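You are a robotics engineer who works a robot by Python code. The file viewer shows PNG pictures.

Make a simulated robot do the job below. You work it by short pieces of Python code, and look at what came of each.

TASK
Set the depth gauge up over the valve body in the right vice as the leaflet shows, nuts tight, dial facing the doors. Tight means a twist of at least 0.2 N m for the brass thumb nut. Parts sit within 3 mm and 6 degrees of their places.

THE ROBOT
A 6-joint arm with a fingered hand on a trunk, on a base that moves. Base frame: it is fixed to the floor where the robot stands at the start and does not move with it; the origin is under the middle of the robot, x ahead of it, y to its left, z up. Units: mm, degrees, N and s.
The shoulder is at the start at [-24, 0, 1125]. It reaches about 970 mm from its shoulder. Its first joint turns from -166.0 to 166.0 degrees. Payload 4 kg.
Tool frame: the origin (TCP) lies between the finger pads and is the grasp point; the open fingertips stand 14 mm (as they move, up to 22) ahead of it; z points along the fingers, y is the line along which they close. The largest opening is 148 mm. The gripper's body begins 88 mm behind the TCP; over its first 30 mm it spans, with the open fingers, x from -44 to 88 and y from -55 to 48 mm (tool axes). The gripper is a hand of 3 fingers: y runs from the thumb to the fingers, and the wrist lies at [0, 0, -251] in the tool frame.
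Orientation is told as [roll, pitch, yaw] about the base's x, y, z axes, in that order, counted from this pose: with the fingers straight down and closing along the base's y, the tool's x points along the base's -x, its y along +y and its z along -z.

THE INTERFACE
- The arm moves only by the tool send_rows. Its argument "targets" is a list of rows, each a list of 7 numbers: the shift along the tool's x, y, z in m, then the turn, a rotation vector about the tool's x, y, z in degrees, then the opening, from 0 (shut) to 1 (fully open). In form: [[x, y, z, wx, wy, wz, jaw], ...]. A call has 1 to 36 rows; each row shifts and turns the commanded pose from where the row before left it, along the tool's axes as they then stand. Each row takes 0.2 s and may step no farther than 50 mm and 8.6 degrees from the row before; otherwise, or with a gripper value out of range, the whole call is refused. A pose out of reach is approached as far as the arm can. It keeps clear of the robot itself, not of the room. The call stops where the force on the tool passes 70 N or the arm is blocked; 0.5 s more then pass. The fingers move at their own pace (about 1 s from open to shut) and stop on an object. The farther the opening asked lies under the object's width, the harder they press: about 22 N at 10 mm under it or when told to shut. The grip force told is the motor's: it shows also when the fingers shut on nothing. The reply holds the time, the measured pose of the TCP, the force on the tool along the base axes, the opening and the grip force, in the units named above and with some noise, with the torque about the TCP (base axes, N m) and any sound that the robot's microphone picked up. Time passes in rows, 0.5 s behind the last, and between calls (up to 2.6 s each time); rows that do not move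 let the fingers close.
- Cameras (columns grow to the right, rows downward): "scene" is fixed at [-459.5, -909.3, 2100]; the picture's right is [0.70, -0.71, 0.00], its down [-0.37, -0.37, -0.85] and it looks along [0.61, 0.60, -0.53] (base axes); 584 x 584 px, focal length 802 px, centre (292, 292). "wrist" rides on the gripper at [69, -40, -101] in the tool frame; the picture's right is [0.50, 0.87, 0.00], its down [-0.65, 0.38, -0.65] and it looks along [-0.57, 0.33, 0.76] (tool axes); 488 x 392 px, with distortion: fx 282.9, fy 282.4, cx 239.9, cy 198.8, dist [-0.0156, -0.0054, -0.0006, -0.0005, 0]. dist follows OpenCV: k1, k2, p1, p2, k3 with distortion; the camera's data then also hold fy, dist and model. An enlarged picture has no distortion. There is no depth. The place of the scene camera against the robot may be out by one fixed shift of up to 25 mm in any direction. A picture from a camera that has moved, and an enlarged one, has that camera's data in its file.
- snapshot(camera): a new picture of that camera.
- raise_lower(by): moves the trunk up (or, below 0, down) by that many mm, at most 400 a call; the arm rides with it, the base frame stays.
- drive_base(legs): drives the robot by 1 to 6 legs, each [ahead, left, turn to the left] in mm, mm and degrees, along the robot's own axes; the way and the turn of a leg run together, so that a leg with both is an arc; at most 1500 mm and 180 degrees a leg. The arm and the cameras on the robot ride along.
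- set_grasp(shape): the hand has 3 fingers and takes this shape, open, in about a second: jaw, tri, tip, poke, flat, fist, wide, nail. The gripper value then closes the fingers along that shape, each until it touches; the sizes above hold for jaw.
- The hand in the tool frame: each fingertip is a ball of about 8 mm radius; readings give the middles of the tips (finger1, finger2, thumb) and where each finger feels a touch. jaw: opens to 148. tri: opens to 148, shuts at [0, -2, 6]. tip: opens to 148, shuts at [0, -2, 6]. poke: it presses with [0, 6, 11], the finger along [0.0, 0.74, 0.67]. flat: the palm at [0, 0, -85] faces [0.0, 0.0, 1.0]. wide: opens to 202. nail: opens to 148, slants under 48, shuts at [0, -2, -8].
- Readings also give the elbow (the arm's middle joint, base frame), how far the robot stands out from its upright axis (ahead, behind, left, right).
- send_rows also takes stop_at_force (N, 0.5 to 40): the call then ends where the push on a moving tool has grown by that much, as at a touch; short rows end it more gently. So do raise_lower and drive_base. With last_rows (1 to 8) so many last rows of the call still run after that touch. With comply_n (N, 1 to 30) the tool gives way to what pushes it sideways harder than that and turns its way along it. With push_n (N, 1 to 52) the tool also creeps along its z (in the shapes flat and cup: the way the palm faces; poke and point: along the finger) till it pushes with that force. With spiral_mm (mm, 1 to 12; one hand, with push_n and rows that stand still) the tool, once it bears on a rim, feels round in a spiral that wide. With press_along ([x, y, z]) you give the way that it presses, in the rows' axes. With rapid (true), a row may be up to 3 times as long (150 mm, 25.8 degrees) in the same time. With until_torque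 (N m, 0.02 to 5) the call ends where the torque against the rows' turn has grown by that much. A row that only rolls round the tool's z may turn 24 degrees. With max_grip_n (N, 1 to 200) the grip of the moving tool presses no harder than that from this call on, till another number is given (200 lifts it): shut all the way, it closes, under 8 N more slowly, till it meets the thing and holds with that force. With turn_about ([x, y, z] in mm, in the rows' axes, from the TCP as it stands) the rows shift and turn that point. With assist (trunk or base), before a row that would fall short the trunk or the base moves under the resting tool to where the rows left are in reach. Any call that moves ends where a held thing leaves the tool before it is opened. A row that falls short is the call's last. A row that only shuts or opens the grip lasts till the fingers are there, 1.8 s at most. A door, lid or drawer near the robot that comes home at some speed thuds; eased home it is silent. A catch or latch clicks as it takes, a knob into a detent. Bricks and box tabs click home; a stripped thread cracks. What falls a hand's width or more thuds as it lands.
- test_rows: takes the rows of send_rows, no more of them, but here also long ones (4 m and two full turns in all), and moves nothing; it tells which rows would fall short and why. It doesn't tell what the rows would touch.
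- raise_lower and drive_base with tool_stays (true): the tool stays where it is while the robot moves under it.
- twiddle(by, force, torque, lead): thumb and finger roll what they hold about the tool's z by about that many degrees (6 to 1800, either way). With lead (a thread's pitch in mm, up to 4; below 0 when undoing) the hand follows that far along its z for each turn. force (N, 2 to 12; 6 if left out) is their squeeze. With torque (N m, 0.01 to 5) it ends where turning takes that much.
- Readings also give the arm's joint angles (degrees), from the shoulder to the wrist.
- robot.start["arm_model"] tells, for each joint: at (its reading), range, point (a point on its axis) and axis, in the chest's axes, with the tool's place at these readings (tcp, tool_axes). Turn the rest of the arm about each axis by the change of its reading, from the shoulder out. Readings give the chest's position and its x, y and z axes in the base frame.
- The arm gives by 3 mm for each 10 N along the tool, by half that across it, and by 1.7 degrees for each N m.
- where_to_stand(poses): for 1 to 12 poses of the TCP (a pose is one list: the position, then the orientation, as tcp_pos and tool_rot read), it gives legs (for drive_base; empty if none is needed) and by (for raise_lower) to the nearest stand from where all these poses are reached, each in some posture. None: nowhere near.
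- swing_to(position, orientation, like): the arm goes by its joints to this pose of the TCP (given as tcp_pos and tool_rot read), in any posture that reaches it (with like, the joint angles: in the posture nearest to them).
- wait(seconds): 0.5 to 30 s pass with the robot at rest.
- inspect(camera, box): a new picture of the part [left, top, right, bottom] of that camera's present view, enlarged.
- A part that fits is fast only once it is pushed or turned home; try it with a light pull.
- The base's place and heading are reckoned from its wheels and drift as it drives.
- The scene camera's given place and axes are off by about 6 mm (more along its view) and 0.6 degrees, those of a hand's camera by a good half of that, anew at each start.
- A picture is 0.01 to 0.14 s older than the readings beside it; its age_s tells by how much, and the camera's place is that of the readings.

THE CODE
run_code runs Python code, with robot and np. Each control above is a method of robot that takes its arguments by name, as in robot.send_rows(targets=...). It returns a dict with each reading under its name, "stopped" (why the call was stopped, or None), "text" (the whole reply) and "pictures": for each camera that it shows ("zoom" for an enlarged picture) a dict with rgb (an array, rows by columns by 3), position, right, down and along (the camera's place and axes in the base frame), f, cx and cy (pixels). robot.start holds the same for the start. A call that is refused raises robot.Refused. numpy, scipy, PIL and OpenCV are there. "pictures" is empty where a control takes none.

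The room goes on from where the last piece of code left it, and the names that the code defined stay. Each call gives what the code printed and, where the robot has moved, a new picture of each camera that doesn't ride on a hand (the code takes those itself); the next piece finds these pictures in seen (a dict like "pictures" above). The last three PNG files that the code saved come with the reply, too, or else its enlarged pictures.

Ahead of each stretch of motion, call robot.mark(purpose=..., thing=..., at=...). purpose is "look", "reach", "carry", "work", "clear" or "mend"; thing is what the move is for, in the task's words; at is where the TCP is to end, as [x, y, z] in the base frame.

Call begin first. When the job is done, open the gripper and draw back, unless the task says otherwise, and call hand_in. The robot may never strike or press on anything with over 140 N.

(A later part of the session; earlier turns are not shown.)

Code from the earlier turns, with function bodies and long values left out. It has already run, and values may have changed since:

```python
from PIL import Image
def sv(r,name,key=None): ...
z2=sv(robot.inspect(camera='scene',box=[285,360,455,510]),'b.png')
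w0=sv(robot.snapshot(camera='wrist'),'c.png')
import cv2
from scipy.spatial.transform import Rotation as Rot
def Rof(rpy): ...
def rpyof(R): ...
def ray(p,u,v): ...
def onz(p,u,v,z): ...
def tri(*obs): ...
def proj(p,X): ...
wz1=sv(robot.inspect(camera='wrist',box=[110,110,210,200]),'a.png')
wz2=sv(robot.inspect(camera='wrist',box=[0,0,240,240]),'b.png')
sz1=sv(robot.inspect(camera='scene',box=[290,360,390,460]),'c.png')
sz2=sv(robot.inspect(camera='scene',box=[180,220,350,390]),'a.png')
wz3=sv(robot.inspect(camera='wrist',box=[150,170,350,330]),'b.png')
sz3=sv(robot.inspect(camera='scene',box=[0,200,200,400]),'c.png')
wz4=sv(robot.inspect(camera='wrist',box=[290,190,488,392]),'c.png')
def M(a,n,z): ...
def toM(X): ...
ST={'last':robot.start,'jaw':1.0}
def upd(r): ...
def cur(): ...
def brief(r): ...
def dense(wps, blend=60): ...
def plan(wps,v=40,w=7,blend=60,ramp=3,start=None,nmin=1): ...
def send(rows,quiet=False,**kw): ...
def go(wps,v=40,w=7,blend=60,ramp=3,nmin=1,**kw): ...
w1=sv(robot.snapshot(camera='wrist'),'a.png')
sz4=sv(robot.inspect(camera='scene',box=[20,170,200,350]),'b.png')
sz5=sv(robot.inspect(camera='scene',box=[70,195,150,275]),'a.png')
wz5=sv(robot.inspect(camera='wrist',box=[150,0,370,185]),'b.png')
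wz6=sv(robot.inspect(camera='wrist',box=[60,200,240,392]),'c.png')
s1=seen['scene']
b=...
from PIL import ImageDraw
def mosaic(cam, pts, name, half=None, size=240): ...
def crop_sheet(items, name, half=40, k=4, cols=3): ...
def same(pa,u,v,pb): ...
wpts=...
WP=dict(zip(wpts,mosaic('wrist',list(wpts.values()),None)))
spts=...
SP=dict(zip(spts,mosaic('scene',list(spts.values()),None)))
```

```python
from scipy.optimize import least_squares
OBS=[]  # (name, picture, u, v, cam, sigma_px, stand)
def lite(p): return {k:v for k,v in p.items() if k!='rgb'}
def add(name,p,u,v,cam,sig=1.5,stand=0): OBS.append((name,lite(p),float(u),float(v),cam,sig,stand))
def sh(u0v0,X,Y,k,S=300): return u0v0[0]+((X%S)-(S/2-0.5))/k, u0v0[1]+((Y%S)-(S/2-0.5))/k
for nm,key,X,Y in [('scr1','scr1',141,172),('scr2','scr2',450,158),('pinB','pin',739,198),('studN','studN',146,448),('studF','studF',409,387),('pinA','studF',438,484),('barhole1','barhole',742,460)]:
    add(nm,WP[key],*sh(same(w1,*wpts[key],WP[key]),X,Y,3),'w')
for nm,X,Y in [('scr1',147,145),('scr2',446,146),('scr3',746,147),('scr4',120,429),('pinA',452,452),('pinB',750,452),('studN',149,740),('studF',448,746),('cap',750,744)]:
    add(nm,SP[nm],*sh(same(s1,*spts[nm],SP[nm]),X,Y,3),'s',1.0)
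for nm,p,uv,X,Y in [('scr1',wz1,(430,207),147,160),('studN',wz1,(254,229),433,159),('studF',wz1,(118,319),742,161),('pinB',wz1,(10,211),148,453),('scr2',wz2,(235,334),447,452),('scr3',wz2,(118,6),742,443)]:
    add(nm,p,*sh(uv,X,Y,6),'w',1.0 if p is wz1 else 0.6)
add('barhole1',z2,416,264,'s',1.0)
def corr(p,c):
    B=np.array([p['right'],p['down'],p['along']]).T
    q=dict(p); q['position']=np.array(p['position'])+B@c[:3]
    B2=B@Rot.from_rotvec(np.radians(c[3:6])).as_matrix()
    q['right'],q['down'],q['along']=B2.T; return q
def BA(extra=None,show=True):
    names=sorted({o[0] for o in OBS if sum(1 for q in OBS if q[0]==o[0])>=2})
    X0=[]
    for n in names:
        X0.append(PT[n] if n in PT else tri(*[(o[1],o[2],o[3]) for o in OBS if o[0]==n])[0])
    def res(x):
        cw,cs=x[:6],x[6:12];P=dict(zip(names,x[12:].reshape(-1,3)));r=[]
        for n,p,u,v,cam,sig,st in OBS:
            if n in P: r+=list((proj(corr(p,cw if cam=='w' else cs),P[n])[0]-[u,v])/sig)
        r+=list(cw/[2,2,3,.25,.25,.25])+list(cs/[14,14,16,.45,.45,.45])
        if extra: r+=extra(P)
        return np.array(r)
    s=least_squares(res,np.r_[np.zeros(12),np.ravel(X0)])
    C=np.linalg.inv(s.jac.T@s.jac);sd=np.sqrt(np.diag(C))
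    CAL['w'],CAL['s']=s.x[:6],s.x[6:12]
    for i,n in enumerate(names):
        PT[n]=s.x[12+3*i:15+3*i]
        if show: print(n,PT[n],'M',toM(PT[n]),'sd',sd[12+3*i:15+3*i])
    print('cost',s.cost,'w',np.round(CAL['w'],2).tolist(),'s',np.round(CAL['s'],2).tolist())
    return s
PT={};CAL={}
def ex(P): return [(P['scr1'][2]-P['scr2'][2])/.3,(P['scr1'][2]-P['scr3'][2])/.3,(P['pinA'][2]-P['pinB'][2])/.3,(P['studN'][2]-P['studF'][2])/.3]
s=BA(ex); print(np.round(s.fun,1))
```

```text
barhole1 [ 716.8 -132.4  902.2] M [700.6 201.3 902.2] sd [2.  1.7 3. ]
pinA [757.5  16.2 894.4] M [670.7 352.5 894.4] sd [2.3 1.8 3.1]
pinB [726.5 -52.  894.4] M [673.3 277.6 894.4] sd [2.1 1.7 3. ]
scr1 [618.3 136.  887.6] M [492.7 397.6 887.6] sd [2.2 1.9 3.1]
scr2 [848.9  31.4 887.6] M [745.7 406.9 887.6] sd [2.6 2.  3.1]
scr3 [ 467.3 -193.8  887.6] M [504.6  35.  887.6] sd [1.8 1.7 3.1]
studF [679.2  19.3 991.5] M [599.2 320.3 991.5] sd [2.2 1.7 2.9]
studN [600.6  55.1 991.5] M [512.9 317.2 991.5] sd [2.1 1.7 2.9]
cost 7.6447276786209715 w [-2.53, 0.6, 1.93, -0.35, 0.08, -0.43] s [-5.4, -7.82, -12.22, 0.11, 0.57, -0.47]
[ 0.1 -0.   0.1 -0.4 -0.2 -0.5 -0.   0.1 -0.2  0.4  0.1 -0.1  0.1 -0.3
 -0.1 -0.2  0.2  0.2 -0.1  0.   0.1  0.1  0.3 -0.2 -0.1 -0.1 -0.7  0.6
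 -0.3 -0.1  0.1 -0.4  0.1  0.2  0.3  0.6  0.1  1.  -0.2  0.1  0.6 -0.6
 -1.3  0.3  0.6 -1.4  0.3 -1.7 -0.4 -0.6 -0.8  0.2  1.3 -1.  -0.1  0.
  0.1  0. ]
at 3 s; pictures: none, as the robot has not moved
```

```python
def C(p): return corr(p,CAL['s'] if abs(p['position'][2]-2100)<1 else CAL['w'])
th=np.radians(-24.4)
eA=np.array([np.cos(th),np.sin(th),0]); eN=np.array([-np.sin(th),np.cos(th),0])
def zat(p,u,v,xy):
    o,d=ray(p,u,v); t=((np.array(xy[:2])-o[:2])@d[:2])/(d[:2]@d[:2]); X=o+t*d
    return X[2],float(np.linalg.norm(X[:2]-xy[:2]))
ringC=(PT['studN']+PT['studF'])/2; print(ringC)
cb=C(b)
print('post top',zat(cb,162,72,PT['studN']),'ring top',zat(cb,361,142.5,ringC))
print('post top w',zat(C(wz5),273,124,PT['studN']),zat(C(wz5),157,325,PT['studF']))
def circ(c,r,z=None,n=72):
    t=np.linspace(0,2*np.pi,n,endpoint=False); c=np.array(c,float)
    return np.c_[c[0]+r*np.cos(t),c[1]+r*np.sin(t),np.full(n,c[2] if z is None else z)]
def overlay(p,sets,name,k=2,cal=True):
    im=Image.fromarray(p['rgb']).resize((p['rgb'].shape[1]*k,p['rgb'].shape[0]*k),Image.BICUBIC);d=ImageDraw.Draw(im)
    q=C(p) if cal else p
    cols=[(0,255,0),(0,255,255),(255,0,255),(255,255,0),(255,128,0),(255,255,255)]
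    for i,S in enumerate(sets):
        for u,v in proj(q,S):
            u=(u+.5)*k-.5;v=(v+.5)*k-.5; d.ellipse([u-1,v-1,u+1,v+1],fill=cols[i%6])
    im.save(name)
zt=zat(cb,361,142.5,ringC)[0]
sets=[circ(ringC,58,zt),circ(ringC,26,zt),circ(ringC,58,zt-10),circ(ringC,26,zt-18),circ(PT['studN'],8,zt+30,24),circ(PT['studF'],8,zt+30,24)]
overlay(b,sets,'a.png'); overlay(wz5,sets,'b.png')
for z in (1070,1080,1090,1100,1110):
    H=[toM(onz(C(sz5),*q,z)) for q in [(143,166),(368,133),(410,231),(181,265)]]
    print(z,H,np.mean(H,0),'flange dia',np.linalg.norm(onz(C(sz5),93,215,z)-onz(C(sz5),464,190,z)))
```

```text
[639.9  37.2 991.5]
Traceback (most recent call last):
  File "code16", line 9, in <module>
    cb=C(b)
  File "code16", line 2, in C
    def C(p): return corr(p,CAL['s'] if abs(p['position'][2]-2100)<1 else CAL['w'])
                                            ~^^^^^^^^^^^^
TypeError: 'NoneType' object is not subscriptable
at 3 s; pictures: none, as the robot has not moved
```

```python
def zoom(cam,box,name=None):
    p=list(robot.inspect(camera=cam,box=[float(x) for x in box])['pictures'].values())[0]
    if name: Image.fromarray(p['rgb']).save(name)
    return p
sring=zoom('scene',[298,385,348,435])
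cb=C(sring)
print('post top',zat(cb,162,72,PT['studN']),'ring top',zat(cb,361,142.5,ringC))
print('post top w',zat(C(wz5),273,124,PT['studN']),zat(C(wz5),157,325,PT['studF']))
def circ(c,r,z=None,n=72):
    t=np.linspace(0,2*np.pi,n,endpoint=False); c=np.array(c,float)
    return np.c_[c[0]+r*np.cos(t),c[1]+r*np.sin(t),np.full(n,c[2] if z is None else z)]
def overlay(p,sets,name,k=2,cal=True):
    im=Image.fromarray(p['rgb']).resize((p['rgb'].shape[1]*k,p['rgb'].shape[0]*k),Image.BICUBIC);d=ImageDraw.Draw(im)
    q=C(p) if cal else p
    cols=[(0,255,0),(0,255,255),(255,0,255),(255,255,0),(255,128,0),(255,255,255)]
    for i,S in enumerate(sets):
        for u,v in proj(q,S):
            u=(u+.5)*k-.5;v=(v+.5)*k-.5; d.ellipse([u-1,v-1,u+1,v+1],fill=cols[i%6])
    im.save(name)
zt=zat(cb,361,142.5,ringC)[0]
sets=[circ(ringC,58,zt),circ(ringC,26,zt),circ(ringC,58,zt-10),circ(ringC,26,zt-18),circ(PT['studN'],8,zt+30,24),circ(PT['studF'],8,zt+30,24)]
overlay(sring,sets,'a.png'); overlay(wz5,sets,'b.png')
for z in (1070,1080,1090,1100,1110):
    H=[toM(onz(C(sz5),*q,z)) for q in [(143,166),(368,133),(410,231),(181,265)]]
    print(z,H,np.mean(H,0),'flange dia',np.linalg.norm(onz(C(sz5),93,215,z)-onz(C(sz5),464,190,z)))
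```

```text
post top (np.float64(963.628913525323), 0.49993543733486084) ring top (np.float64(933.9601482819126), 0.7265759965173212)
post top w (np.float64(963.7467476693714), 0.1430951108663401) (np.float64(961.8014492431553), 0.08253351133130611)
1070 [array([ 170.9, 1139.4, 1070. ]), array([ 260.2, 1139. , 1070. ]), array([ 259. , 1047.3, 1070. ]), array([ 170.8, 1048.4, 1070. ])] [ 215.2 1093.5 1070. ] flange dia 142.9213623972634
1080 [array([ 168.8, 1118.7, 1080. ]), array([ 257.3, 1118.2, 1080. ]), array([ 256.1, 1027.5, 1080. ]), array([ 168.7, 1028.6, 1080. ])] [ 212.7 1073.2 1080. ] flange dia 141.55116619782356
1090 [array([ 166.6, 1098. , 1090. ]), array([ 254.3, 1097.5, 1090. ]), array([ 253.1, 1007.6, 1090. ]), array([ 166.6, 1008.7, 1090. ])] [ 210.2 1053.  1090. ] flange dia 140.18096999838403
1100 [array([ 164.5, 1077.2, 1100. ]), array([ 251.3, 1076.8, 1100. ]), array([ 250.1,  987.8, 1100. ]), array([ 164.5,  988.9, 1100. ])] [ 207.6 1032.7 1100. ] flange dia 138.81077379894444
1110 [array([ 162.4, 1056.5, 1110. ]), array([ 248.3, 1056.1, 1110. ]), array([ 247.2,  967.9, 1110. ]), array([ 162.4,  969.1, 1110. ])] [ 205.1 1012.4 1110. ] flange dia 137.4405775995046
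at 3 s; pictures: a.png, b.png
```

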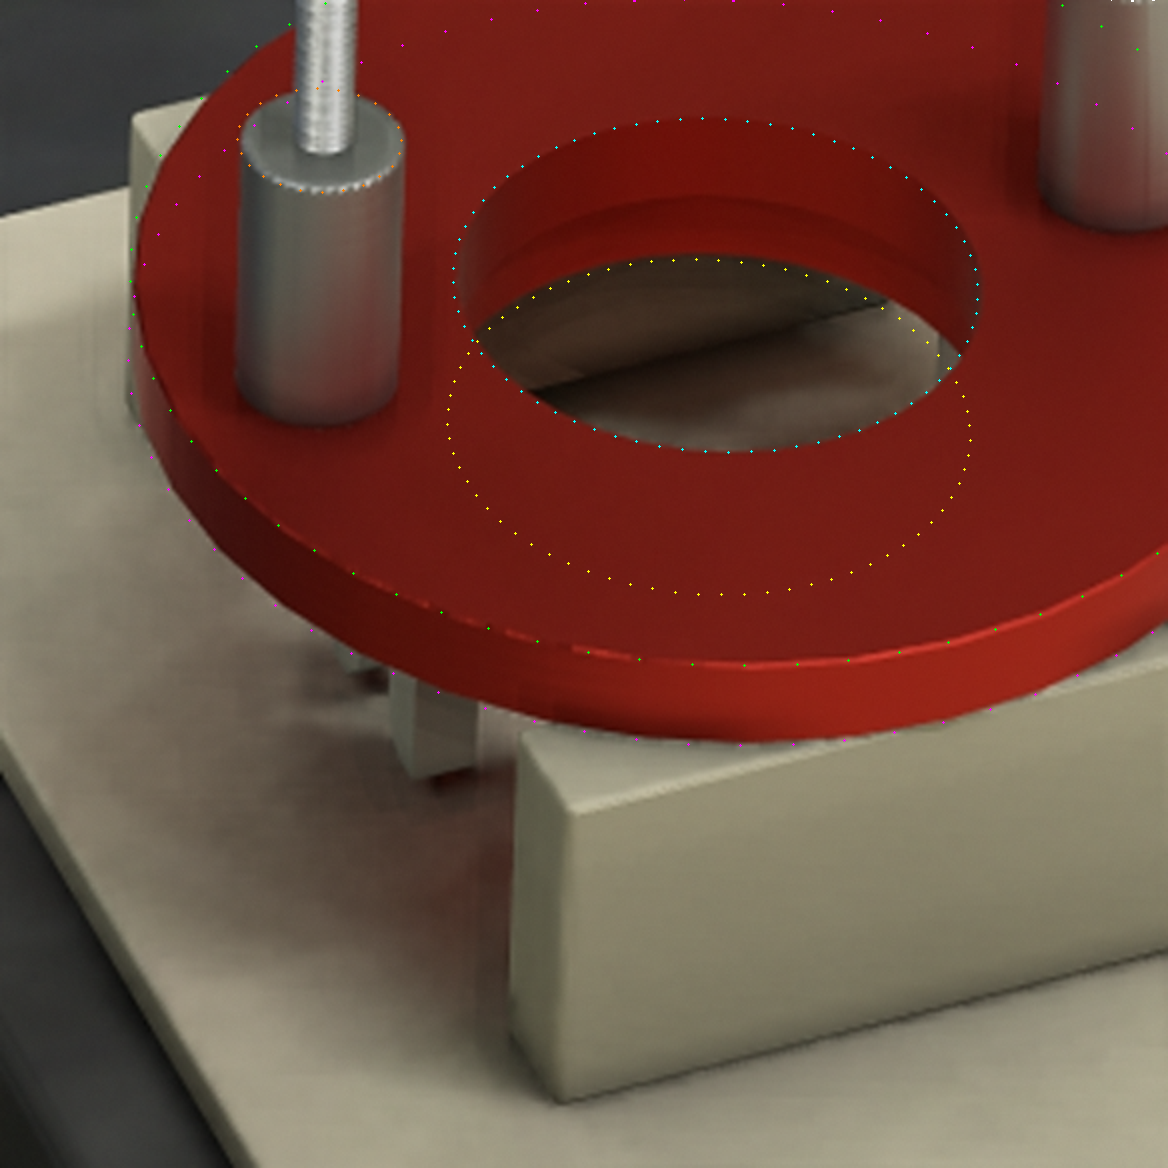

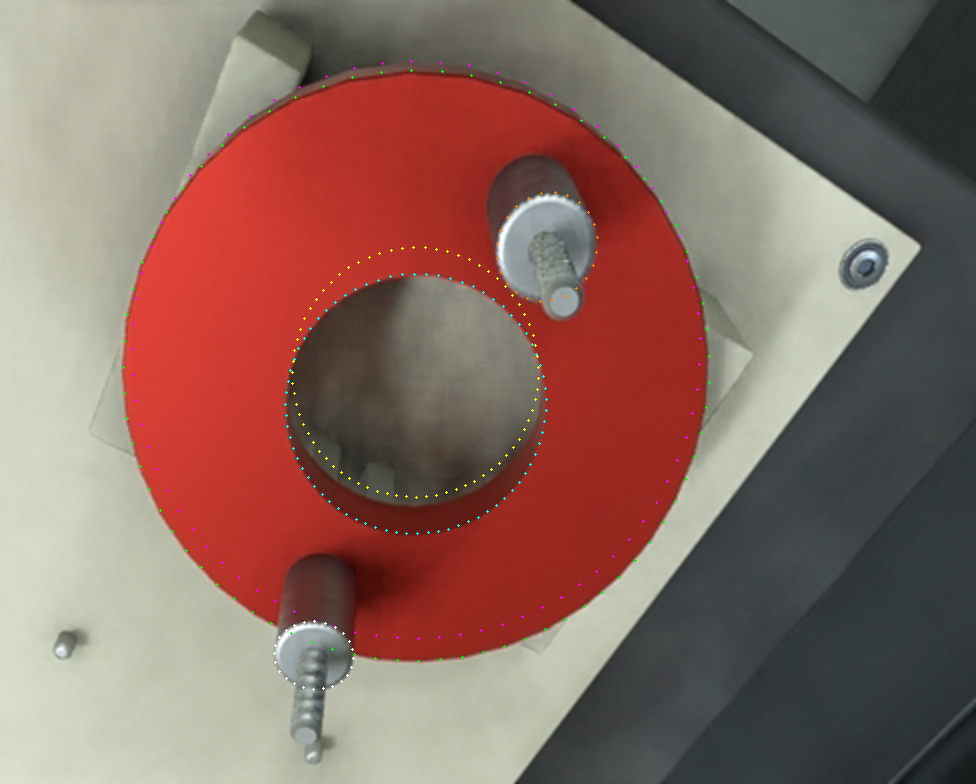

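```python
sA=zoom('scene',[0,284,300,584],'a.png')
sB=zoom('scene',[0,0,300,300],'b.png')
Image.fromarray(w0['rgb']).resize((976,784),Image.BICUBIC).save('c.png')
```

```text
at 3 s; pictures: a.png, b.png, c.png
```

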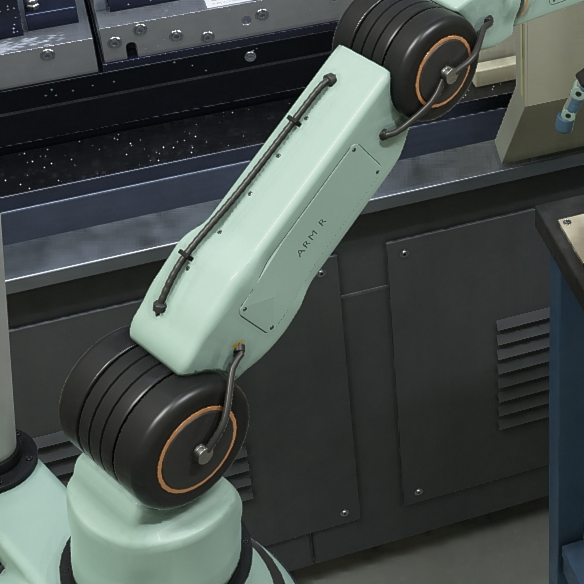

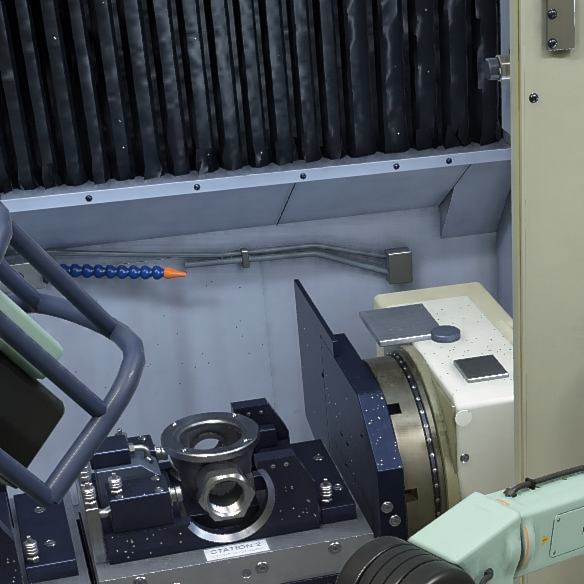

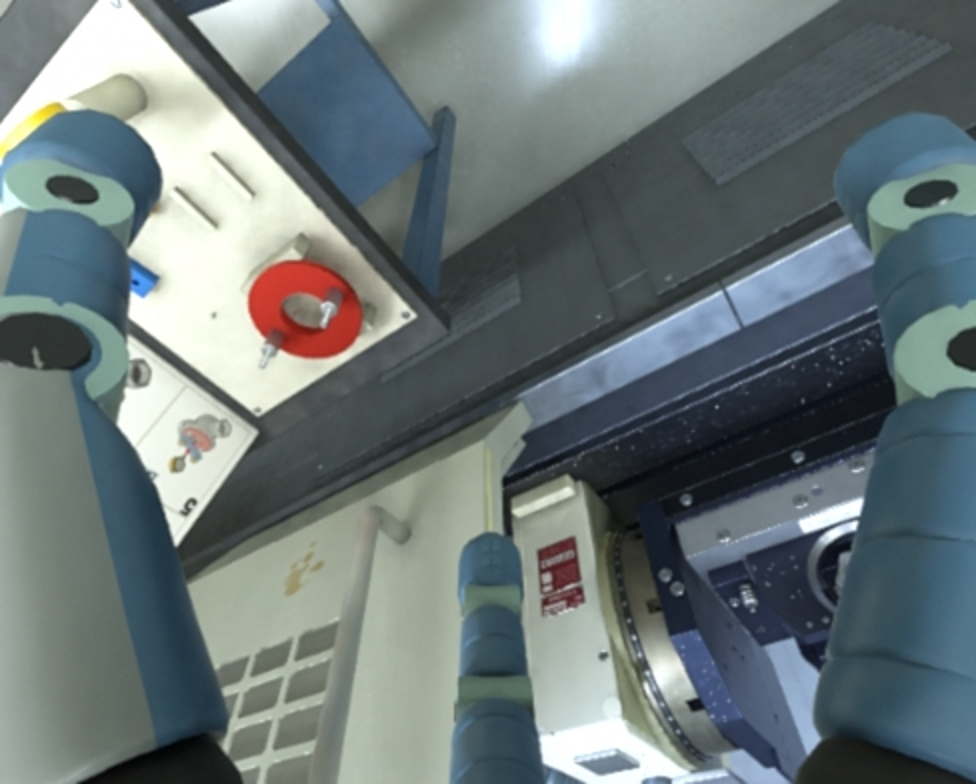

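```python
def T(*obs):
    X,e=tri(*[(C(p),u,v) for p,u,v in obs]); return toM(X),np.round(e,1)
print('panel screw lowL',T((sA,344,513),(w0,628/2,148/2)))
print('panel screw upR',T((sA,404,253),(w0,597/2,317/2)))
print('panel screw upL',T((sA,321,273),(w0,668/2,278/2)))
print('door low corner',T((sz2,270,510),(wz3,268,74)))
print('door knee',T((sz2,313,407),(wz3,221,122)))
print('handle bend',T((sz2,483,308),(wz3,87,213)))
print('cart corner',T((sA,535,208),(w0,450/2,328/2)))
print('floor line w',[toM(onz(C(w0),u/2,v/2,0)) for u,v in [(440,262),(640,130),(835,2)]])
print('floor line s',[toM(onz(C(sA),u,v,0)) for u,v in [(300,572),(540,500)]])
print('cart leg foot',toM(onz(C(w0),445/2,108/2,0)))
print('sill edge',[toM(onz(C(sA),u,v,z)) for u,v in [(20,292),(450,187)] for z in (780,800)])
print('cart top corners',[toM(onz(C(s1),u,v,878)) for u,v in [(275,391),(353,526),(562,462)]])
for nm,(u,v),z in [('nutA',(340,337),903),('nutB',(388,421),903),('bar2',(455,303),902),('bar3',(496,343),902),('bar1',(416,264),902),('post',(286,455),885)]:
    print(nm,toM(onz(C(z2),u,v,z)))
```

```text
panel screw lowL (array([222.5, 610.6, 230. ]), array([18.5, 18.5]))
panel screw upR (array([371.4, 665. , 650.4]), array([1.2, 1.2]))
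panel screw upL (array([249.1, 664. , 650.6]), array([0.1, 0.1]))
door low corner (array([512.6, 638.7, 789.9]), array([0.2, 0.2]))
door knee (array([511.9, 536.2, 956.4]), array([0.3, 0.3]))
handle bend (array([ 621.6,  483.1, 1051.1]), array([0.2, 0.2]))
cart corner (array([480.7, 426.2, 879.8]), array([1.4, 1.4]))
floor line w [array([761.3, 688.2,   0. ]), array([158.4, 688.2,   0. ]), array([-290.9,  687. ,    0. ])]
floor line s [array([177.5, 707. ,   0. ]), array([595.7, 709.3,   0. ])]
cart leg foot [508.9 382.8   0. ]
sill edge [array([-139.7,  611. ,  780. ]), array([-138.3,  586.5,  800. ]), array([431. , 628.1, 780. ]), array([423.8, 603.3, 800. ])]
cart top corners [array([483.1, 428.3, 878. ]), array([481.6, -27.7, 878. ]), array([989.2, -23.4, 878. ])]
nutA [627.8 129.4 903. ]
nutB [621.6  51.8 903. ]
bar2 [712.9 133.  902. ]
bar3 [719.2  90.6 902. ]
bar1 [707.1 175.6 902. ]
post [559.1  63.6 885. ]
at 3 s; pictures: none, as the robot has not moved
```

```python
found={}
for a_ in (-150,-50,50,130,210,290,380):
    for n_ in (960,1000,1030,1060,1080):
        r=robot.where_to_stand(poses=[[float(x) for x in M(a_,n_,1000)]+[0,0,-24.4]])
        if r['legs'] is not None:
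            L=r['legs']; xy=L[0][:2] if L else [0,0]; t=sum(l[2] for l in L)
            found.setdefault((tuple(xy),t,r['by']),[]).append((a_,n_))
for k,v in found.items(): print(k,toM(list(k[0])+[0])[:2],v)
```

```text
((75.0, 375.0), 0.0, 0.0) [-86.6 372.5] [(-150, 960), (-150, 1000), (-150, 1030), (-50, 960), (-50, 1000), (-50, 1030)]
((75.0, 375.0), -60.0, 0.0) [-86.6 372.5] [(-150, 1060), (-50, 1060)]
((225.0, 300.0), 0.0, 0.0) [ 81.  366.2] [(50, 960), (50, 1000), (50, 1030), (130, 960), (130, 1000), (210, 960), (210, 1000), (290, 960)]
((225.0, 300.0), -90.0, 0.0) [ 81.  366.2] [(50, 1060), (130, 1060)]
((225.0, 300.0), -15.0, 0.0) [ 81.  366.2] [(130, 1030)]
((225.0, 300.0), -60.0, 0.0) [ 81.  366.2] [(210, 1030)]
((225.0, 300.0), -30.0, 0.0) [ 81.  366.2] [(290, 1000)]
((300.0, 225.0), -15.0, 0.0) [180.3 328.8] [(380, 960)]
at 3 s; pictures: scene
```

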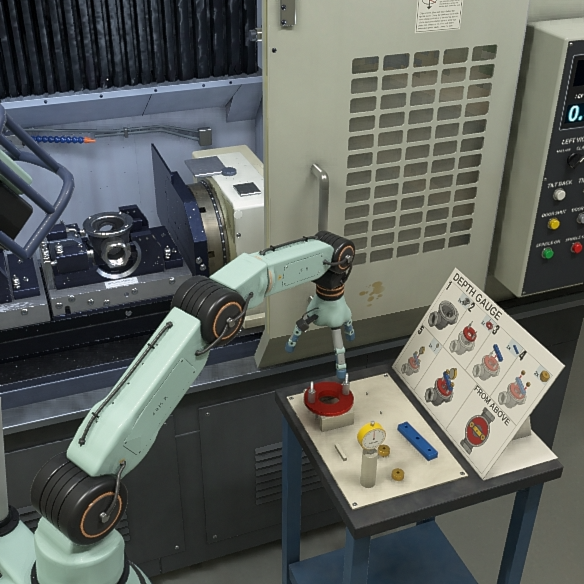

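```python
def rows_to(poses,start=None,jaw=None):
    p,R=start if start is not None else cur(); rows=[]
    for q,Rn in poses:
        q=np.array(q,float)
        rows.append([float(x) for x in np.r_[R.T@(q-p)/1000,np.degrees(Rot.from_matrix(R.T@Rn).as_rotvec()),ST['jaw'] if jaw is None else jaw]]); p,R=q,Rn
    return rows
for z in (1120,1200):
  for rad in (500,640):
    ps=[([-24+rad*np.cos(np.radians(a_)),rad*np.sin(np.radians(a_)),z],Rof([0,0,a_-60])) for a_ in range(10,131,10)]
    print(z,rad,robot.test_rows(targets=rows_to(ps))['text'])
```

```text
1120 500 would fall short: row 6, 7, 8, 9, 10, 11, 12, 13 (row 6: the arm would meet the robot's body; short by 26.0 mm and 3.0 degrees; another posture of the arm reaches the last pose; with assist the robot looks for a place from which the rows are in reach)
fingertips at the last pose, as now bent (base frame): [[-411.0, 329.0, 1110.0], [-362.0, 463.0, 1110.0], [-271.0, 354.0, 1111.0]]
1120 640 would fall short: row 9, 10, 11, 12, 13 (row 9: the arm would meet the robot's body; short by 68.0 mm and 6.0 degrees; another posture of the arm reaches the last pose; with assist the robot looks for a place from which the rows are in reach)
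fingertips at the last pose, as now bent (base frame): [[-501.0, 436.0, 1110.0], [-452.0, 570.0, 1110.0], [-361.0, 461.0, 1110.0]]
1200 500 would fall short: row 6, 7, 8, 9, 10, 11, 12, 13 (row 6: the arm would meet the robot's body; short by 67.0 mm and 8.0 degrees; another posture of the arm reaches the last pose; with assist the robot looks for a place from which the rows are in reach)
fingertips at the last pose, as now bent (base frame): [[-411.0, 329.0, 1190.0], [-363.0, 463.0, 1190.0], [-271.0, 354.0, 1191.0]]
1200 640 every row is in reach
fingertips at the last pose, as now bent (base frame): [[-501.0, 436.0, 1190.0], [-452.0, 570.0, 1190.0], [-361.0, 461.0, 1190.0]]
at 3 s; pictures: scene
```

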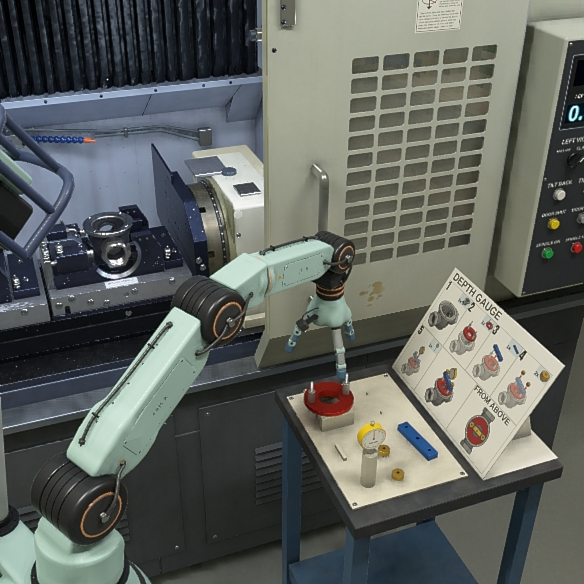

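```python
for az in (0,-90):
  for z in (1190,900):
    for rad in (640,650,660,670,680,700,720,740):
        q=[-24+rad*np.cos(np.radians(az)),rad*np.sin(np.radians(az)),z]
        ps=[([-24+560*np.cos(np.radians(a_)),560*np.sin(np.radians(a_)),z],Rof([0,0,a_-60])) for a_ in np.linspace(0,az,4)]+[(q,Rof([0,0,az-60]))]
        t=robot.test_rows(targets=rows_to(ps))['text'].split('\n')[0]
        print(az,z,rad,t.replace('with assist the robot looks for a place from which the rows are in reach',''))
```

```text
0 1190 640 every row is in reach
0 1190 650 every row is in reach
0 1190 660 would fall short: row 5 (row 5: the arm is stretched; short by 7.0 mm and 0.0 degrees; no clear posture reaches the last pose from here; it does with the base 100.0 mm ahead and 0.0 to the left; it does with the tool turned by [-4.0, -14.0, 0.0] degrees about the base axes; )
0 1190 670 would fall short: row 5 (row 5: the arm is stretched; short by 15.0 mm and 0.0 degrees; no clear posture reaches the last pose from here; it does with the base 100.0 mm ahead and 0.0 to the left; it does with the tool turned by [15.0, -26.0, 0.0] degrees about the base axes; )
0 1190 680 would fall short: row 5 (row 5: the arm is stretched; short by 25.0 mm and 0.0 degrees; no clear posture reaches the last pose from here; it does with the base 100.0 mm ahead and 0.0 to the left; it does with the tool turned by [15.0, -26.0, 0.0] degrees about the base axes; )
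0 1190 700 would fall short: row 5 (row 5: the arm is stretched; short by 45.0 mm and 0.0 degrees; no clear posture reaches the last pose from here; it does with the base 200.0 mm ahead and 0.0 to the left; it does with the tool turned by [15.0, -26.0, 0.0] degrees about the base axes; )
0 1190 720 would fall short: row 5 (row 5: the arm is stretched; short by 65.0 mm and 0.0 degrees; no clear posture reaches the last pose from here; it does with the base 200.0 mm ahead and 0.0 to the left; it does with the tool turned by [15.0, -26.0, 0.0] degrees about the base axes; )
0 1190 740 would fall short: row 5 (row 5: the arm is stretched; short by 85.0 mm and 0.0 degrees; no clear posture reaches the last pose from here; it does with the base 200.0 mm ahead and 0.0 to the left; )
0 900 640 every row is in reach
0 900 650 every row is in reach
0 900 660 every row is in reach
0 900 670 every row is in reach
0 900 680 every row is in reach
0 900 700 every row is in reach
0 900 720 every row is in reach
0 900 740 would fall short: row 5 (row 5: the arm is stretched; short by 13.0 mm and 0.0 degrees; no clear posture reaches the last pose from here; it does with the base 100.0 mm ahead and 0.0 to the left; it does with the tool turned by [15.0, -26.0, 0.0] degrees about the base axes; )
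-90 1190 640 every row is in reach
-90 1190 650 every row is in reach
-90 1190 660 would fall short: row 5 (row 5: the arm is stretched; short by 8.0 mm and 0.0 degrees; no clear posture reaches the last pose from here; it does with the base -71.0 mm ahead and -71.0 to the left; it does with the tool turned by [-14.0, 4.0, 0.0] degrees about the base axes; )
-90 1190 670 would fall short: row 5 (row 5: the arm is stretched; short by 19.0 mm and 0.0 degrees; no clear posture reaches the last pose from here; it does with the base 0.0 mm ahead and -100.0 to the left; it does with the tool turned by [-26.0, -15.0, 0.0] degrees about the base axes; )
-90 1190 680 would fall short: row 5 (row 5: the arm is stretched; short by 29.0 mm and 0.0 degrees; no clear posture reaches the last pose from here; it does with the base 0.0 mm ahead and -100.0 to the left; it does with the tool turned by [-26.0, -15.0, 0.0] degrees about the base axes; )
-90 1190 700 would fall short: row 5 (row 5: the arm is stretched; short by 49.0 mm and 0.0 degrees; no clear posture reaches the last pose from here; it does with the base -141.0 mm ahead and -141.0 to the left; it does with the tool turned by [-26.0, -15.0, 0.0] degrees about the base axes; )
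-90 1190 720 would fall short: row 5 (row 5: the arm is stretched; short by 69.0 mm and 0.0 degrees; no clear posture reaches the last pose from here; it does with the base -141.0 mm ahead and -141.0 to the left; it does with the tool turned by [-29.0, 8.0, 0.0] degrees about the base axes; )
-90 1190 740 would fall short: row 5 (row 5: the arm is stretched; short by 89.0 mm and 0.0 degrees; no clear posture reaches the last pose from here; it does with the base 0.0 mm ahead and -200.0 to the left; )
-90 900 640 every row is in reach
-90 900 650 every row is in reach
-90 900 660 every row is in reach
-90 900 670 every row is in reach
-90 900 680 every row is in reach
-90 900 700 every row is in reach
-90 900 720 every row is in reach
-90 900 740 would fall short: row 5 (row 5: the arm is stretched; short by 18.0 mm and 0.0 degrees; no clear posture reaches the last pose from here; it does with the base 0.0 mm ahead and -100.0 to the left; it does with the tool turned by [-26.0, -15.0, 0.0] degrees about the base axes; )
at 3 s; pictures: scene
```

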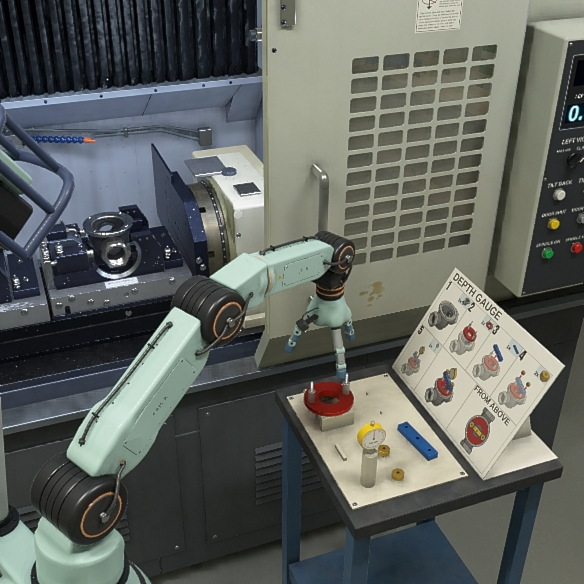

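```python
its=[(wz4,304,114,'c'),(wz4,301,73,'b'),(wz4,231,147,'d'),(wz4,358,80,'e'),(wz4,259,216,'nip'),(wz4,314,232,'ss1'),(wz4,329,229,'ss2'),(wz4,196,113,'a'),(wz4,176,184,'p1')]
crop_sheet(its,'a.png',half=25,k=6)
fx={'c':(372,394),'b':(352,464),'d':(493,362),'e':(281,431),'nip':(478,248),'ss1':(412,222),'ss2':(390,226),'bs1':(370,135),'bs2':(348,137)}
crop_sheet([(sz4,u,v,k) for k,(u,v) in fx.items()],'b.png',half=25,k=6)
for p,u,v,k in its:
    if k in fx: print(k,T((p,u,v),(sz4,*fx[k])))
print('a',T((sz3,540,298),(wz4,196,113)))
```

```text
c (array([230.8, 831.1, 984.4]), array([0., 0.]))
b (array([209.1, 839.1, 915.8]), array([0.3, 0.3]))
d (array([333.5, 833.2, 993.4]), array([0.5, 0.5]))
e (array([154.2, 831.3, 964.1]), array([0.6, 0.6]))
nip (array([ 341.4,  898.7, 1065.5]), array([1., 1.]))
ss1 (array([ 283.1,  867.6, 1116.8]), array([0.1, 0.1]))
ss2 (array([ 265.8,  869.4, 1116.3]), array([0.8, 0.8]))
a (array([363. , 825.9, 925.5]), array([1., 1.]))
at 3 s; pictures: a.png, b.png
```

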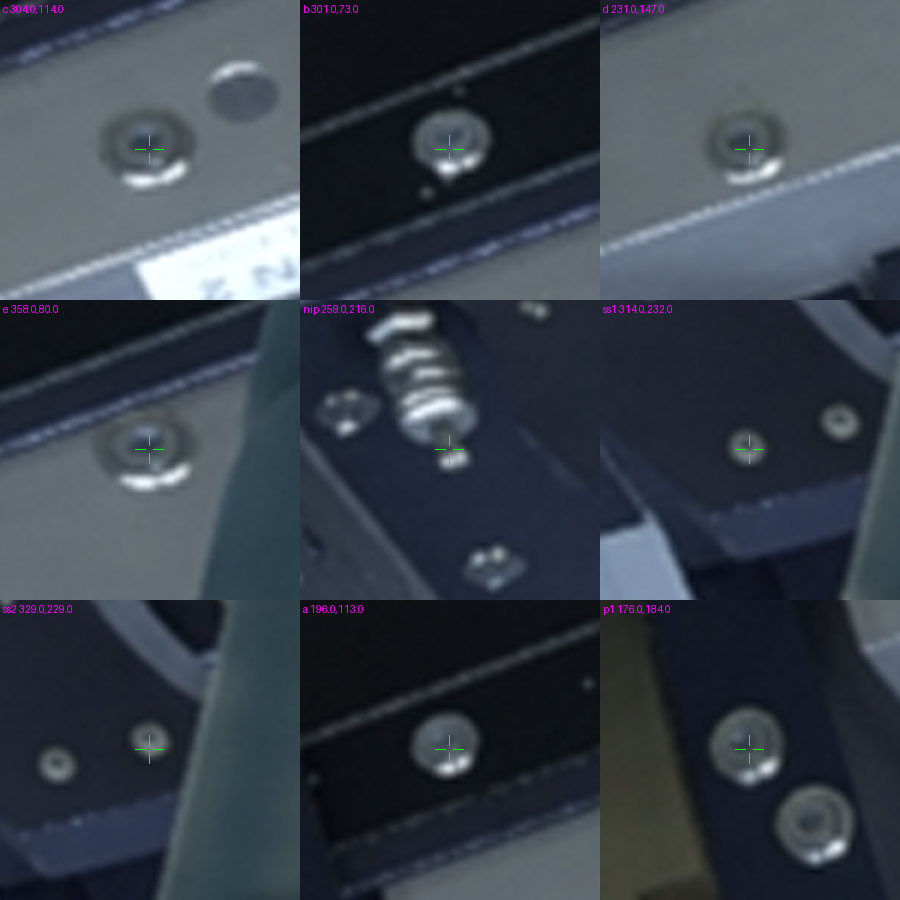

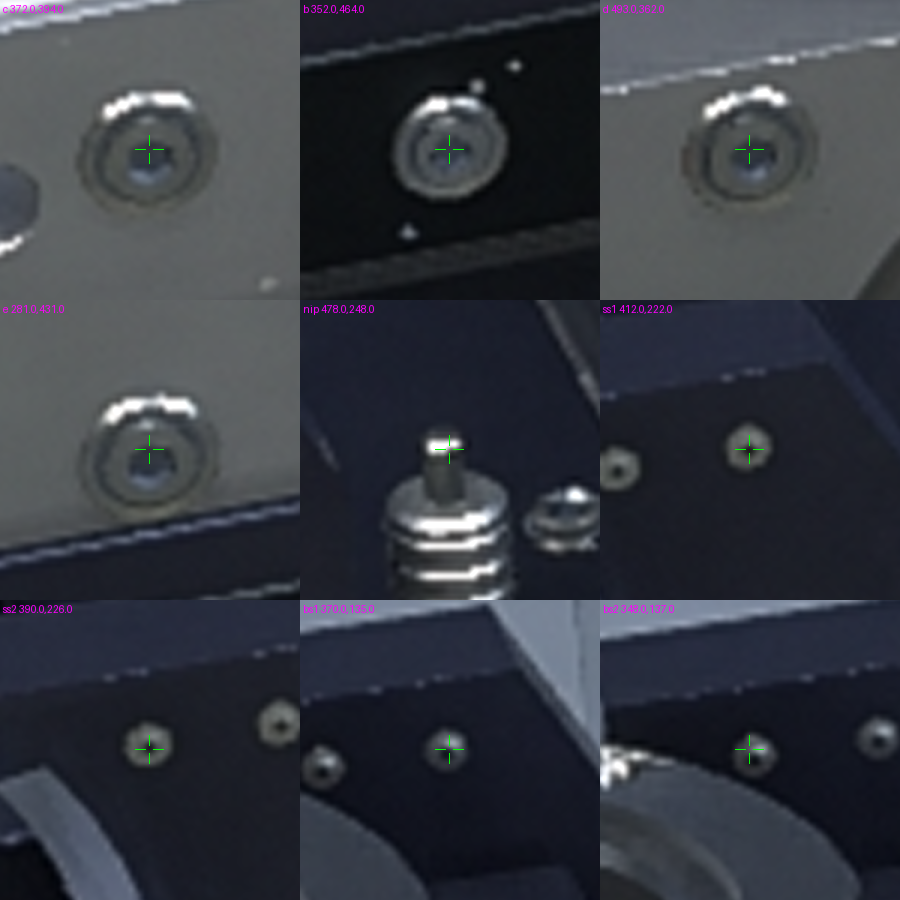

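```python
wsheet={'c':(147,143),'b':(450,141),'d':(745,145),'e':(146,445),'ss1':(747,448),'ss2':(150,741),'a':(446,746)}
ssheet={'c':(149,155),'b':(450,150),'d':(750,155),'e':(149,460),'ss1':(748,448),'ss2':(149,746)}
for p,u,v,k in its:
    if k in ssheet:
        add('f'+k,p,*sh((u,v),*wsheet[k],6),'w',0.6); add('f'+k,sz4,*sh(fx[k],*ssheet[k],6),'s',0.6)
add('doorknee',sz2,313,407,'s',1.5);add('doorknee',wz3,221,122,'w',1.5)
add('doorlow',sz2,270,510,'s',1.5);add('doorlow',wz3,268,74,'w',1.5)
s=BA(ex)
zj=PT['fss1'][2]
print('back screws',toM(onz(C(sz4),369.5,135,zj)),toM(onz(C(sz4),349,138,zj)))
print('jaw top front/back edges', [toM(onz(C(sz4),u,v,zj+13)) for u,v in [(425,207),(420,196),(380,121),(376,112)]])
for z in (1110,1120,1130,1140,1150):
    H=[toM(onz(C(sz5),*q,z)) for q in [(143,166),(368,133),(410,231),(181,265)]]
    print(z,np.mean(H,0),'flange dia',np.linalg.norm(onz(C(sz5),93,215,z)-onz(C(sz5),464,190,z)))
for nm,uv in [('plate top back',(296,279)),('plate top front',(335,336)),('plate step',(345,352)),('plate front',(385,410))]:
    o,d=ray(C(sB),*uv)
    for a_ in (385,410):
        t=(a_-o@eA)/(d@eA); print(nm,toM(o+t*d))
```

```text
barhole1 [ 716.6 -132.4  902.4] M [707.3 175.5 902.4] sd [1.9 1.6 2.8]
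doorknee [688.  277.1 956.2] M [512.1 536.5 956.2] sd [5.  4.3 5.3]
doorlow [731.3 370.4 789.1] M [512.9 639.4 789.1] sd [6.1 5.8 7.1]
fb [533.1 671.2 919.9] M [208.3 831.5 919.9] sd [4.7 6.9 5.8]
fc [553.4 661.6 983.1] M [230.6 831.1 983.1] sd [5.1 7.6 6. ]
fd [652.9 627.7 987. ] M [335.3 841.4 987. ] sd [10.9 15.4 11.6]
fe [484.8 695.8 961. ] M [154.1 834.  961. ] sd [4.2 6.2 5.1]
fss1 [ 618.3  676.5 1114.8] M [ 283.6  871.5 1114.8] sd [5.4 7.8 5.2]
fss2 [ 601.7  683.5 1115. ] M [ 265.6  871.  1115. ] sd [5.1 7.5 5. ]
pinA [757.3  16.2 894.6] M [683.  327.6 894.6] sd [2.2 1.8 2.9]
pinB [726.3 -52.  894.5] M [682.9 252.7 894.5] sd [2.  1.6 2.9]
scr1 [618.2 136.  887.7] M [506.8 379.3 887.7] sd [2.1 1.9 3. ]
scr2 [848.8  31.4 887.8] M [760.1 379.2 887.8] sd [2.5 1.9 3. ]
scr3 [ 467.1 -193.8  887.7] M [505.5  16.5 887.7] sd [1.6 1.4 3. ]
studF [679.   19.2 991.6] M [610.4 298.  991.6] sd [2.1 1.7 2.8]
studN [600.4  55.  991.6] M [524.1 298.1 991.6] sd [2.  1.7 2.8]
cost 8.24809138986643 w [-2.59, 0.53, 1.76, -0.36, 0.09, -0.41] s [-6.17, -7.5, -11.76, 0.11, 0.59, -0.49]
back screws [ 284.4 1043.  1114.8] [ 266.5 1043.1 1114.8]
jaw top front/back edges [array([ 295.1,  868.7, 1127.8]), array([ 295.6,  889.3, 1127.8]), array([ 294.2, 1040.4, 1127.8]), array([ 294.7, 1059.5, 1127.8])]
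1110 [ 205.  1011.9 1110. ] flange dia 137.36783856220356
1120 [ 202.5  991.6 1120. ] flange dia 135.99767006679036
1130 [ 199.9  971.3 1130. ] flange dia 134.6275015713771
1140 [ 197.4  951.  1140. ] flange dia 133.2573330759639
1150 [ 194.8  930.7 1150. ] flange dia 131.8871645805507
plate top back [ 385.  1213.1 1243. ]
plate top back [ 410.  1341.3 1193.1]
plate top front [ 385.   968.8 1248.7]
plate top front [ 410.  1082.9 1199.2]
plate step [ 385.   913.1 1247.8]
plate step [ 410.  1024.1 1198.1]
plate front [ 385.   709.5 1253.4]
plate front [ 410.   808.8 1204.1]
at 3 s; pictures: none, as the robot has not moved
```

```python
ringC=(PT['studN']+PT['studF'])/2
YAW0=-24.4
Rring=Rof([0,0,YAW0+60])
rows=plan([([ringC[0],ringC[1],1005],Rring,1)],v=30,w=8)
print(len(rows),robot.test_rows(targets=rows)['text'])
robot.mark(purpose='reach',thing='red ring of the depth gauge',at=[float(ringC[0]),float(ringC[1]),1005])
r=send(rows)
w2=sv(robot.snapshot(camera='wrist'),'a.png')
for k in ('scr1','scr2','studN','studF','pinA','pinB'): print(k,proj(C(w2),PT[k])[0])
```

```text
11 every row is in reach
fingertips at the last pose, as now bent (base frame): [[556.0, 28.0, 1000.0], [672.0, 111.0, 1000.0], [685.0, -31.0, 1000.0]]
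stopped: None | clock=5.6 tcp_pos=[637.2, 34.9, 1007.1] tool_rot=[-0.1, 0.0, 35.6] force=[-0.3, 0.3, 0.0] ft_torque=[-0.02, -0.01, 0.01] width=148.1 gripper_force=0.0 joint angles=[-3.3, 45.2, 0.0, 54.3, -0.6, 72.8, -122.2]
scr1 [303.8 174.7]
scr2 [ 40.8 172.8]
studN [329.1 166.2]
studF [153.6 164.7]
pinA [100.4 127.2]
pinB [65.2 22.5]
at 6 s; pictures: scene, a.png
```

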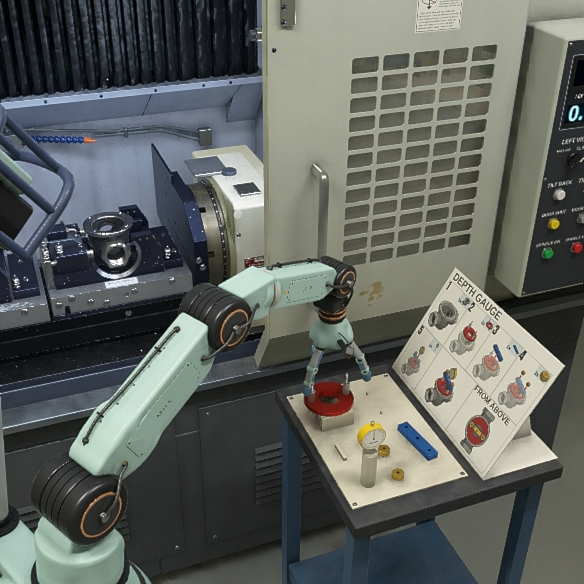

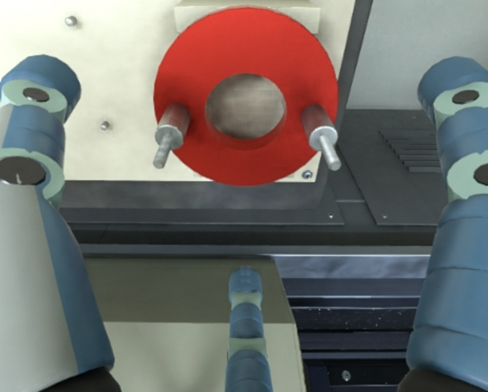

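```python
for i in range(5):
    r=robot.snapshot(camera='wrist'); p=r['pictures']['wrist']; print(r.get('tcp_pos'),r.get('tool_rot'),p['position'],np.round(p['along'],4).tolist())
print(r.keys())
def zoomat(cam,u,v,zf=6):
    W,H=(584,584) if cam=='scene' else (488,392)
    hw,hh=W/2/zf,H/2/zf
    l=min(max(u-hw,0),W-2*hw);t=min(max(v-hh,0),H-2*hh)
    return zoom(cam,[l,t,l+2*hw,t+2*hh])
def look(base,pts,name,cam='wrist',half=50,k=3,zf=6):
    L={}
    for n,(u,v) in pts.items():
        p=zoomat(cam,u,v,zf); L[n]=(p,*same(base,u,v,p))
    crop_sheet([(*L[n],n) for n in L],name,half=half,k=k)
    L['_k']=k;L['_S']=2*half*k
    return L
def pick(L,n,X,Y):
    p,u,v=L[n]; return (p,*sh((u,v),X,Y,L['_k'],L['_S']))
L=look(w2,{'scr1':(307,175),'studN':(333,166),'studF':(158,164),'pinA':(103,126),'pinB':(69,22)},'a.png')
```

```text
None None [ 604.7  -35.4 1108.1] [0.271, 0.5939, -0.7576]
None None [ 604.7  -35.4 1108.1] [0.271, 0.5939, -0.7576]
None None [ 604.7  -35.4 1108.1] [0.271, 0.5939, -0.7576]
None None [ 604.7  -35.4 1108.1] [0.271, 0.5939, -0.7576]
None None [ 604.7  -35.4 1108.1] [0.271, 0.5939, -0.7576]
dict_keys(['stopped', 'text', 'taken', 'pictures'])
at 6 s; pictures: a.png
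```

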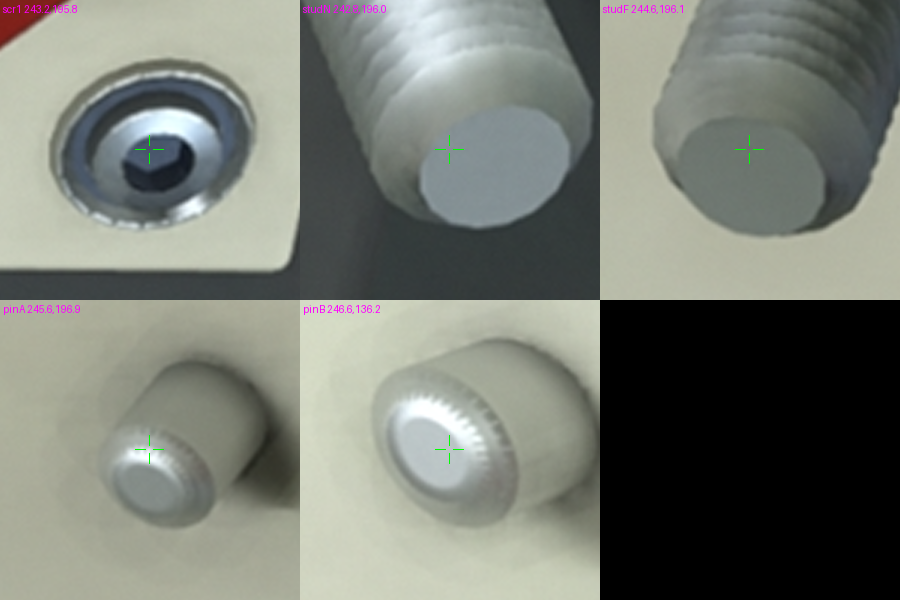

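```python
for n,X,Y in [('scr1',158,164),('studN',495,167),('studF',751,175),('pinA',146,487),('pinB',430,450)]:
    add(n,*pick(L,n,X,Y),'w',1.2)
def vkey(p): return tuple(np.round(p['position'],1))
VW={}
def BA(extra=None,show=None,sp=0.35,sr=0.05):
    names=sorted({o[0] for o in OBS if sum(1 for q in OBS if q[0]==o[0])>=2})
    views=sorted({vkey(o[1]) for o in OBS if o[4]=='w' and o[0] in names})
    stands=sorted({o[6] for o in OBS if o[6]!=0})
    X0=[PT[n] if n in PT else tri(*[(C(o[1]),o[2],o[3]) for o in OBS if o[0]==n])[0] for n in names]
    nv=len(views);ns=len(stands);vi={v:i for i,v in enumerate(views)};ni={n:i for i,n in enumerate(names)}
    groups={}
    for o in OBS:
        if o[0] in ni: groups.setdefault((vkey(o[1]),o[4],o[6]),[]).append(o)
    G=[]
    for (vk,cam,st),os_ in groups.items():
        p=os_[0][1];B=np.array([p['right'],p['down'],p['along']]).T
        xy=[];wt=[]
        for n,q,u,v,_,sig,_ in os_:
            d=B.T@ray(q,u,v)[1]; xy.append(d[:2]/d[2]); wt.append(q['f']/sig)
        G.append((vk,cam,st,np.array(p['position'],float),B,np.array(xy),np.array(wt),[ni[o[0]] for o in os_]))
    def res(x):
        cw,cs=x[:6],x[6:12];V=x[12:12+6*nv].reshape(-1,6);S=x[12+6*nv:12+6*nv+4*ns].reshape(-1,4);X=x[12+6*nv+4*ns:].reshape(-1,3);r=[]
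        for vk,cam,st,pos,B,xy,wt,idx in G:
            c=cw+V[vi[vk]] if cam=='w' else cs
            P=X[idx]
            if st!=0:
                s_=S[stands.index(st)]; P=(P-STC)@Rot.from_euler('z',s_[3],degrees=True).as_matrix().T+STC+s_[:3]
            Y=(P-pos-B@c[:3])@(B@Rot.from_rotvec(np.radians(c[3:6])).as_matrix())
            r.append(((Y[:,:2]/Y[:,2:]-xy)*wt[:,None]).ravel())
        r+= [cw/[2,2,3,.25,.25,.25],cs/[14,14,16,.45,.45,.45],(V/[sp,sp,sp,sr,sr,sr]).ravel(),(S/[15,15,1.5,1.5]).ravel()]
        if extra: r.append(np.array(extra(dict(zip(names,X)))))
        return np.concatenate(r)
    s=least_squares(res,np.r_[CAL['w'],CAL['s'],np.zeros(6*nv+4*ns),np.ravel(X0)])
    sd=np.sqrt(np.diag(np.linalg.inv(s.jac.T@s.jac)));o=12+6*nv+4*ns
    CAL['w'],CAL['s']=s.x[:6],s.x[6:12]
    for i,v in enumerate(views): VW[v]=s.x[12+6*i:18+6*i]
    for i,st in enumerate(stands): CAL[st]=s.x[12+6*nv+4*i:16+6*nv+4*i]; print('stand',st,np.round(CAL[st],2).tolist())
    for i,n in enumerate(names):
        PT[n]=s.x[o+3*i:o+3+3*i]
        if show is None or n in show: print(n,PT[n],'M',toM(PT[n]),'sd',sd[o+3*i:o+3+3*i])
    print('cost',round(s.cost,1),'n',len(s.fun)-len(s.x),'max',np.abs(s.fun).max().round(1),'w',np.round(CAL['w'],2).tolist(),np.round(sd[:6],2).tolist(),'s',np.round(CAL['s'],2).tolist())
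    return s
STC=M(140,378,0)
s=BA(ex); print(VW)
```

```text
barhole1 [ 713.6 -132.5  905. ] M [704.6 174.1 905. ] sd [0.9 0.9 2.6]
doorknee [685.8 274.3 958.9] M [511.3 533.1 958.9] sd [4.3 3.7 5.1]
doorlow [727.7 366.5 794.2] M [511.3 634.4 794.2] sd [5.3 5.1 6.8]
fb [530.8 664.  925.4] M [209.1 824.  925.4] sd [3.3 6.1 5.4]
fc [550.7 653.9 988.3] M [231.4 823.  988.3] sd [3.8 6.9 5.6]
fd [648.7 619.3 992.8] M [334.9 832.  992.8] sd [10.2 15.  11.3]
fe [483.  688.4 966.2] M [155.5 826.4 966.2] sd [2.6 5.3 4.6]
fss1 [ 615.1  668.1 1119. ] M [ 284.1  862.5 1119. ] sd [4.2 7.2 4.8]
fss2 [ 598.6  675.2 1119.1] M [ 266.2  862.2 1119.1] sd [3.8 6.8 4.6]
pinA [754.2  14.9 897.6] M [680.6 325.1 897.6] sd [0.8 0.7 2.6]
pinB [723.2 -52.9 897.6] M [680.4 250.5 897.6] sd [0.8 0.7 2.6]
scr1 [616.1 133.8 891.4] M [505.8 376.4 891.4] sd [0.6 0.7 2.6]
scr2 [844.2  29.7 891.4] M [756.5 375.7 891.4] sd [1.1 0.8 2.6]
scr3 [ 465.5 -193.9  891.3] M [504.   15.7 891.3] sd [0.9 0.9 2.6]
studF [676.6  17.7 993.8] M [608.9 295.7 993.8] sd [0.6 0.6 2.5]
studN [598.7  53.4 993.9] M [523.2 295.9 993.9] sd [0.6 0.5 2.5]
cost 12.1 n 40 max 2.0 w [-4.04, 0.17, 0.73, -0.28, 0.1, -0.31] [0.58, 1.59, 1.93, 0.07, 0.08, 0.13] s [-2.62, -4.74, -2.45, 0.18, 0.5, -0.37]
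{(np.float64(268.3), np.float64(34.1), np.float64(1431.4)): array([-0. ,  0.2,  0.1, -0.1,  0. , -0. ]), (np.float64(548.6), np.float64(31.2), np.float64(1169.7)): array([-0.1,  0.1, -0.4,  0. ,  0. ,  0. ]), (np.float64(604.7), np.float64(-35.4), np.float64(1108.1)): array([-0. , -0.3,  0.4,  0. , -0. ,  0. ])}
at 6 s; pictures: none, as the robot has not moved
```

```python
p_,R_=cur(); tips=np.array(ST['last']['fingertips'])
def sphere_outline(p,c,r,n=48):
    o=np.array(C(p)['position']);d=c-o;D=np.linalg.norm(d);d/=D
    e1=np.cross(d,[0,0,1.]);e1/=np.linalg.norm(e1);e2=np.cross(d,e1)
    t=np.linspace(0,2*np.pi,n,endpoint=False);rr=r*np.sqrt(1-(r/D)**2)
    return c-d*r*r/D+rr*(np.outer(np.cos(t),e1)+np.outer(np.sin(t),e2))
ims=[]
for i,t in enumerate(tips):
    c=p_+R_@t; u,v=proj(C(w2),c)[0]
    p=zoomat('wrist',u,v,3 if i!=1 else 5)
    overlay(p,[sphere_outline(p,c,8),[c]],'t.png',k=1); ims.append(np.array(Image.open('t.png')))
Image.fromarray(np.hstack(ims)).save('a.png')
ims=[]
for i,t in enumerate(tips):
    c=p_+R_@t; u,v=proj(C(s1),c)[0]
    p=zoomat('scene',u,v,14)
    overlay(p,[sphere_outline(p,c,8),[c]],'t.png',k=1); ims.append(np.array(Image.open('t.png')))
Image.fromarray(np.hstack(ims)).save('b.png')
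import os; os.remove('t.png')
```

```text
at 6 s; pictures: a.png, b.png
```

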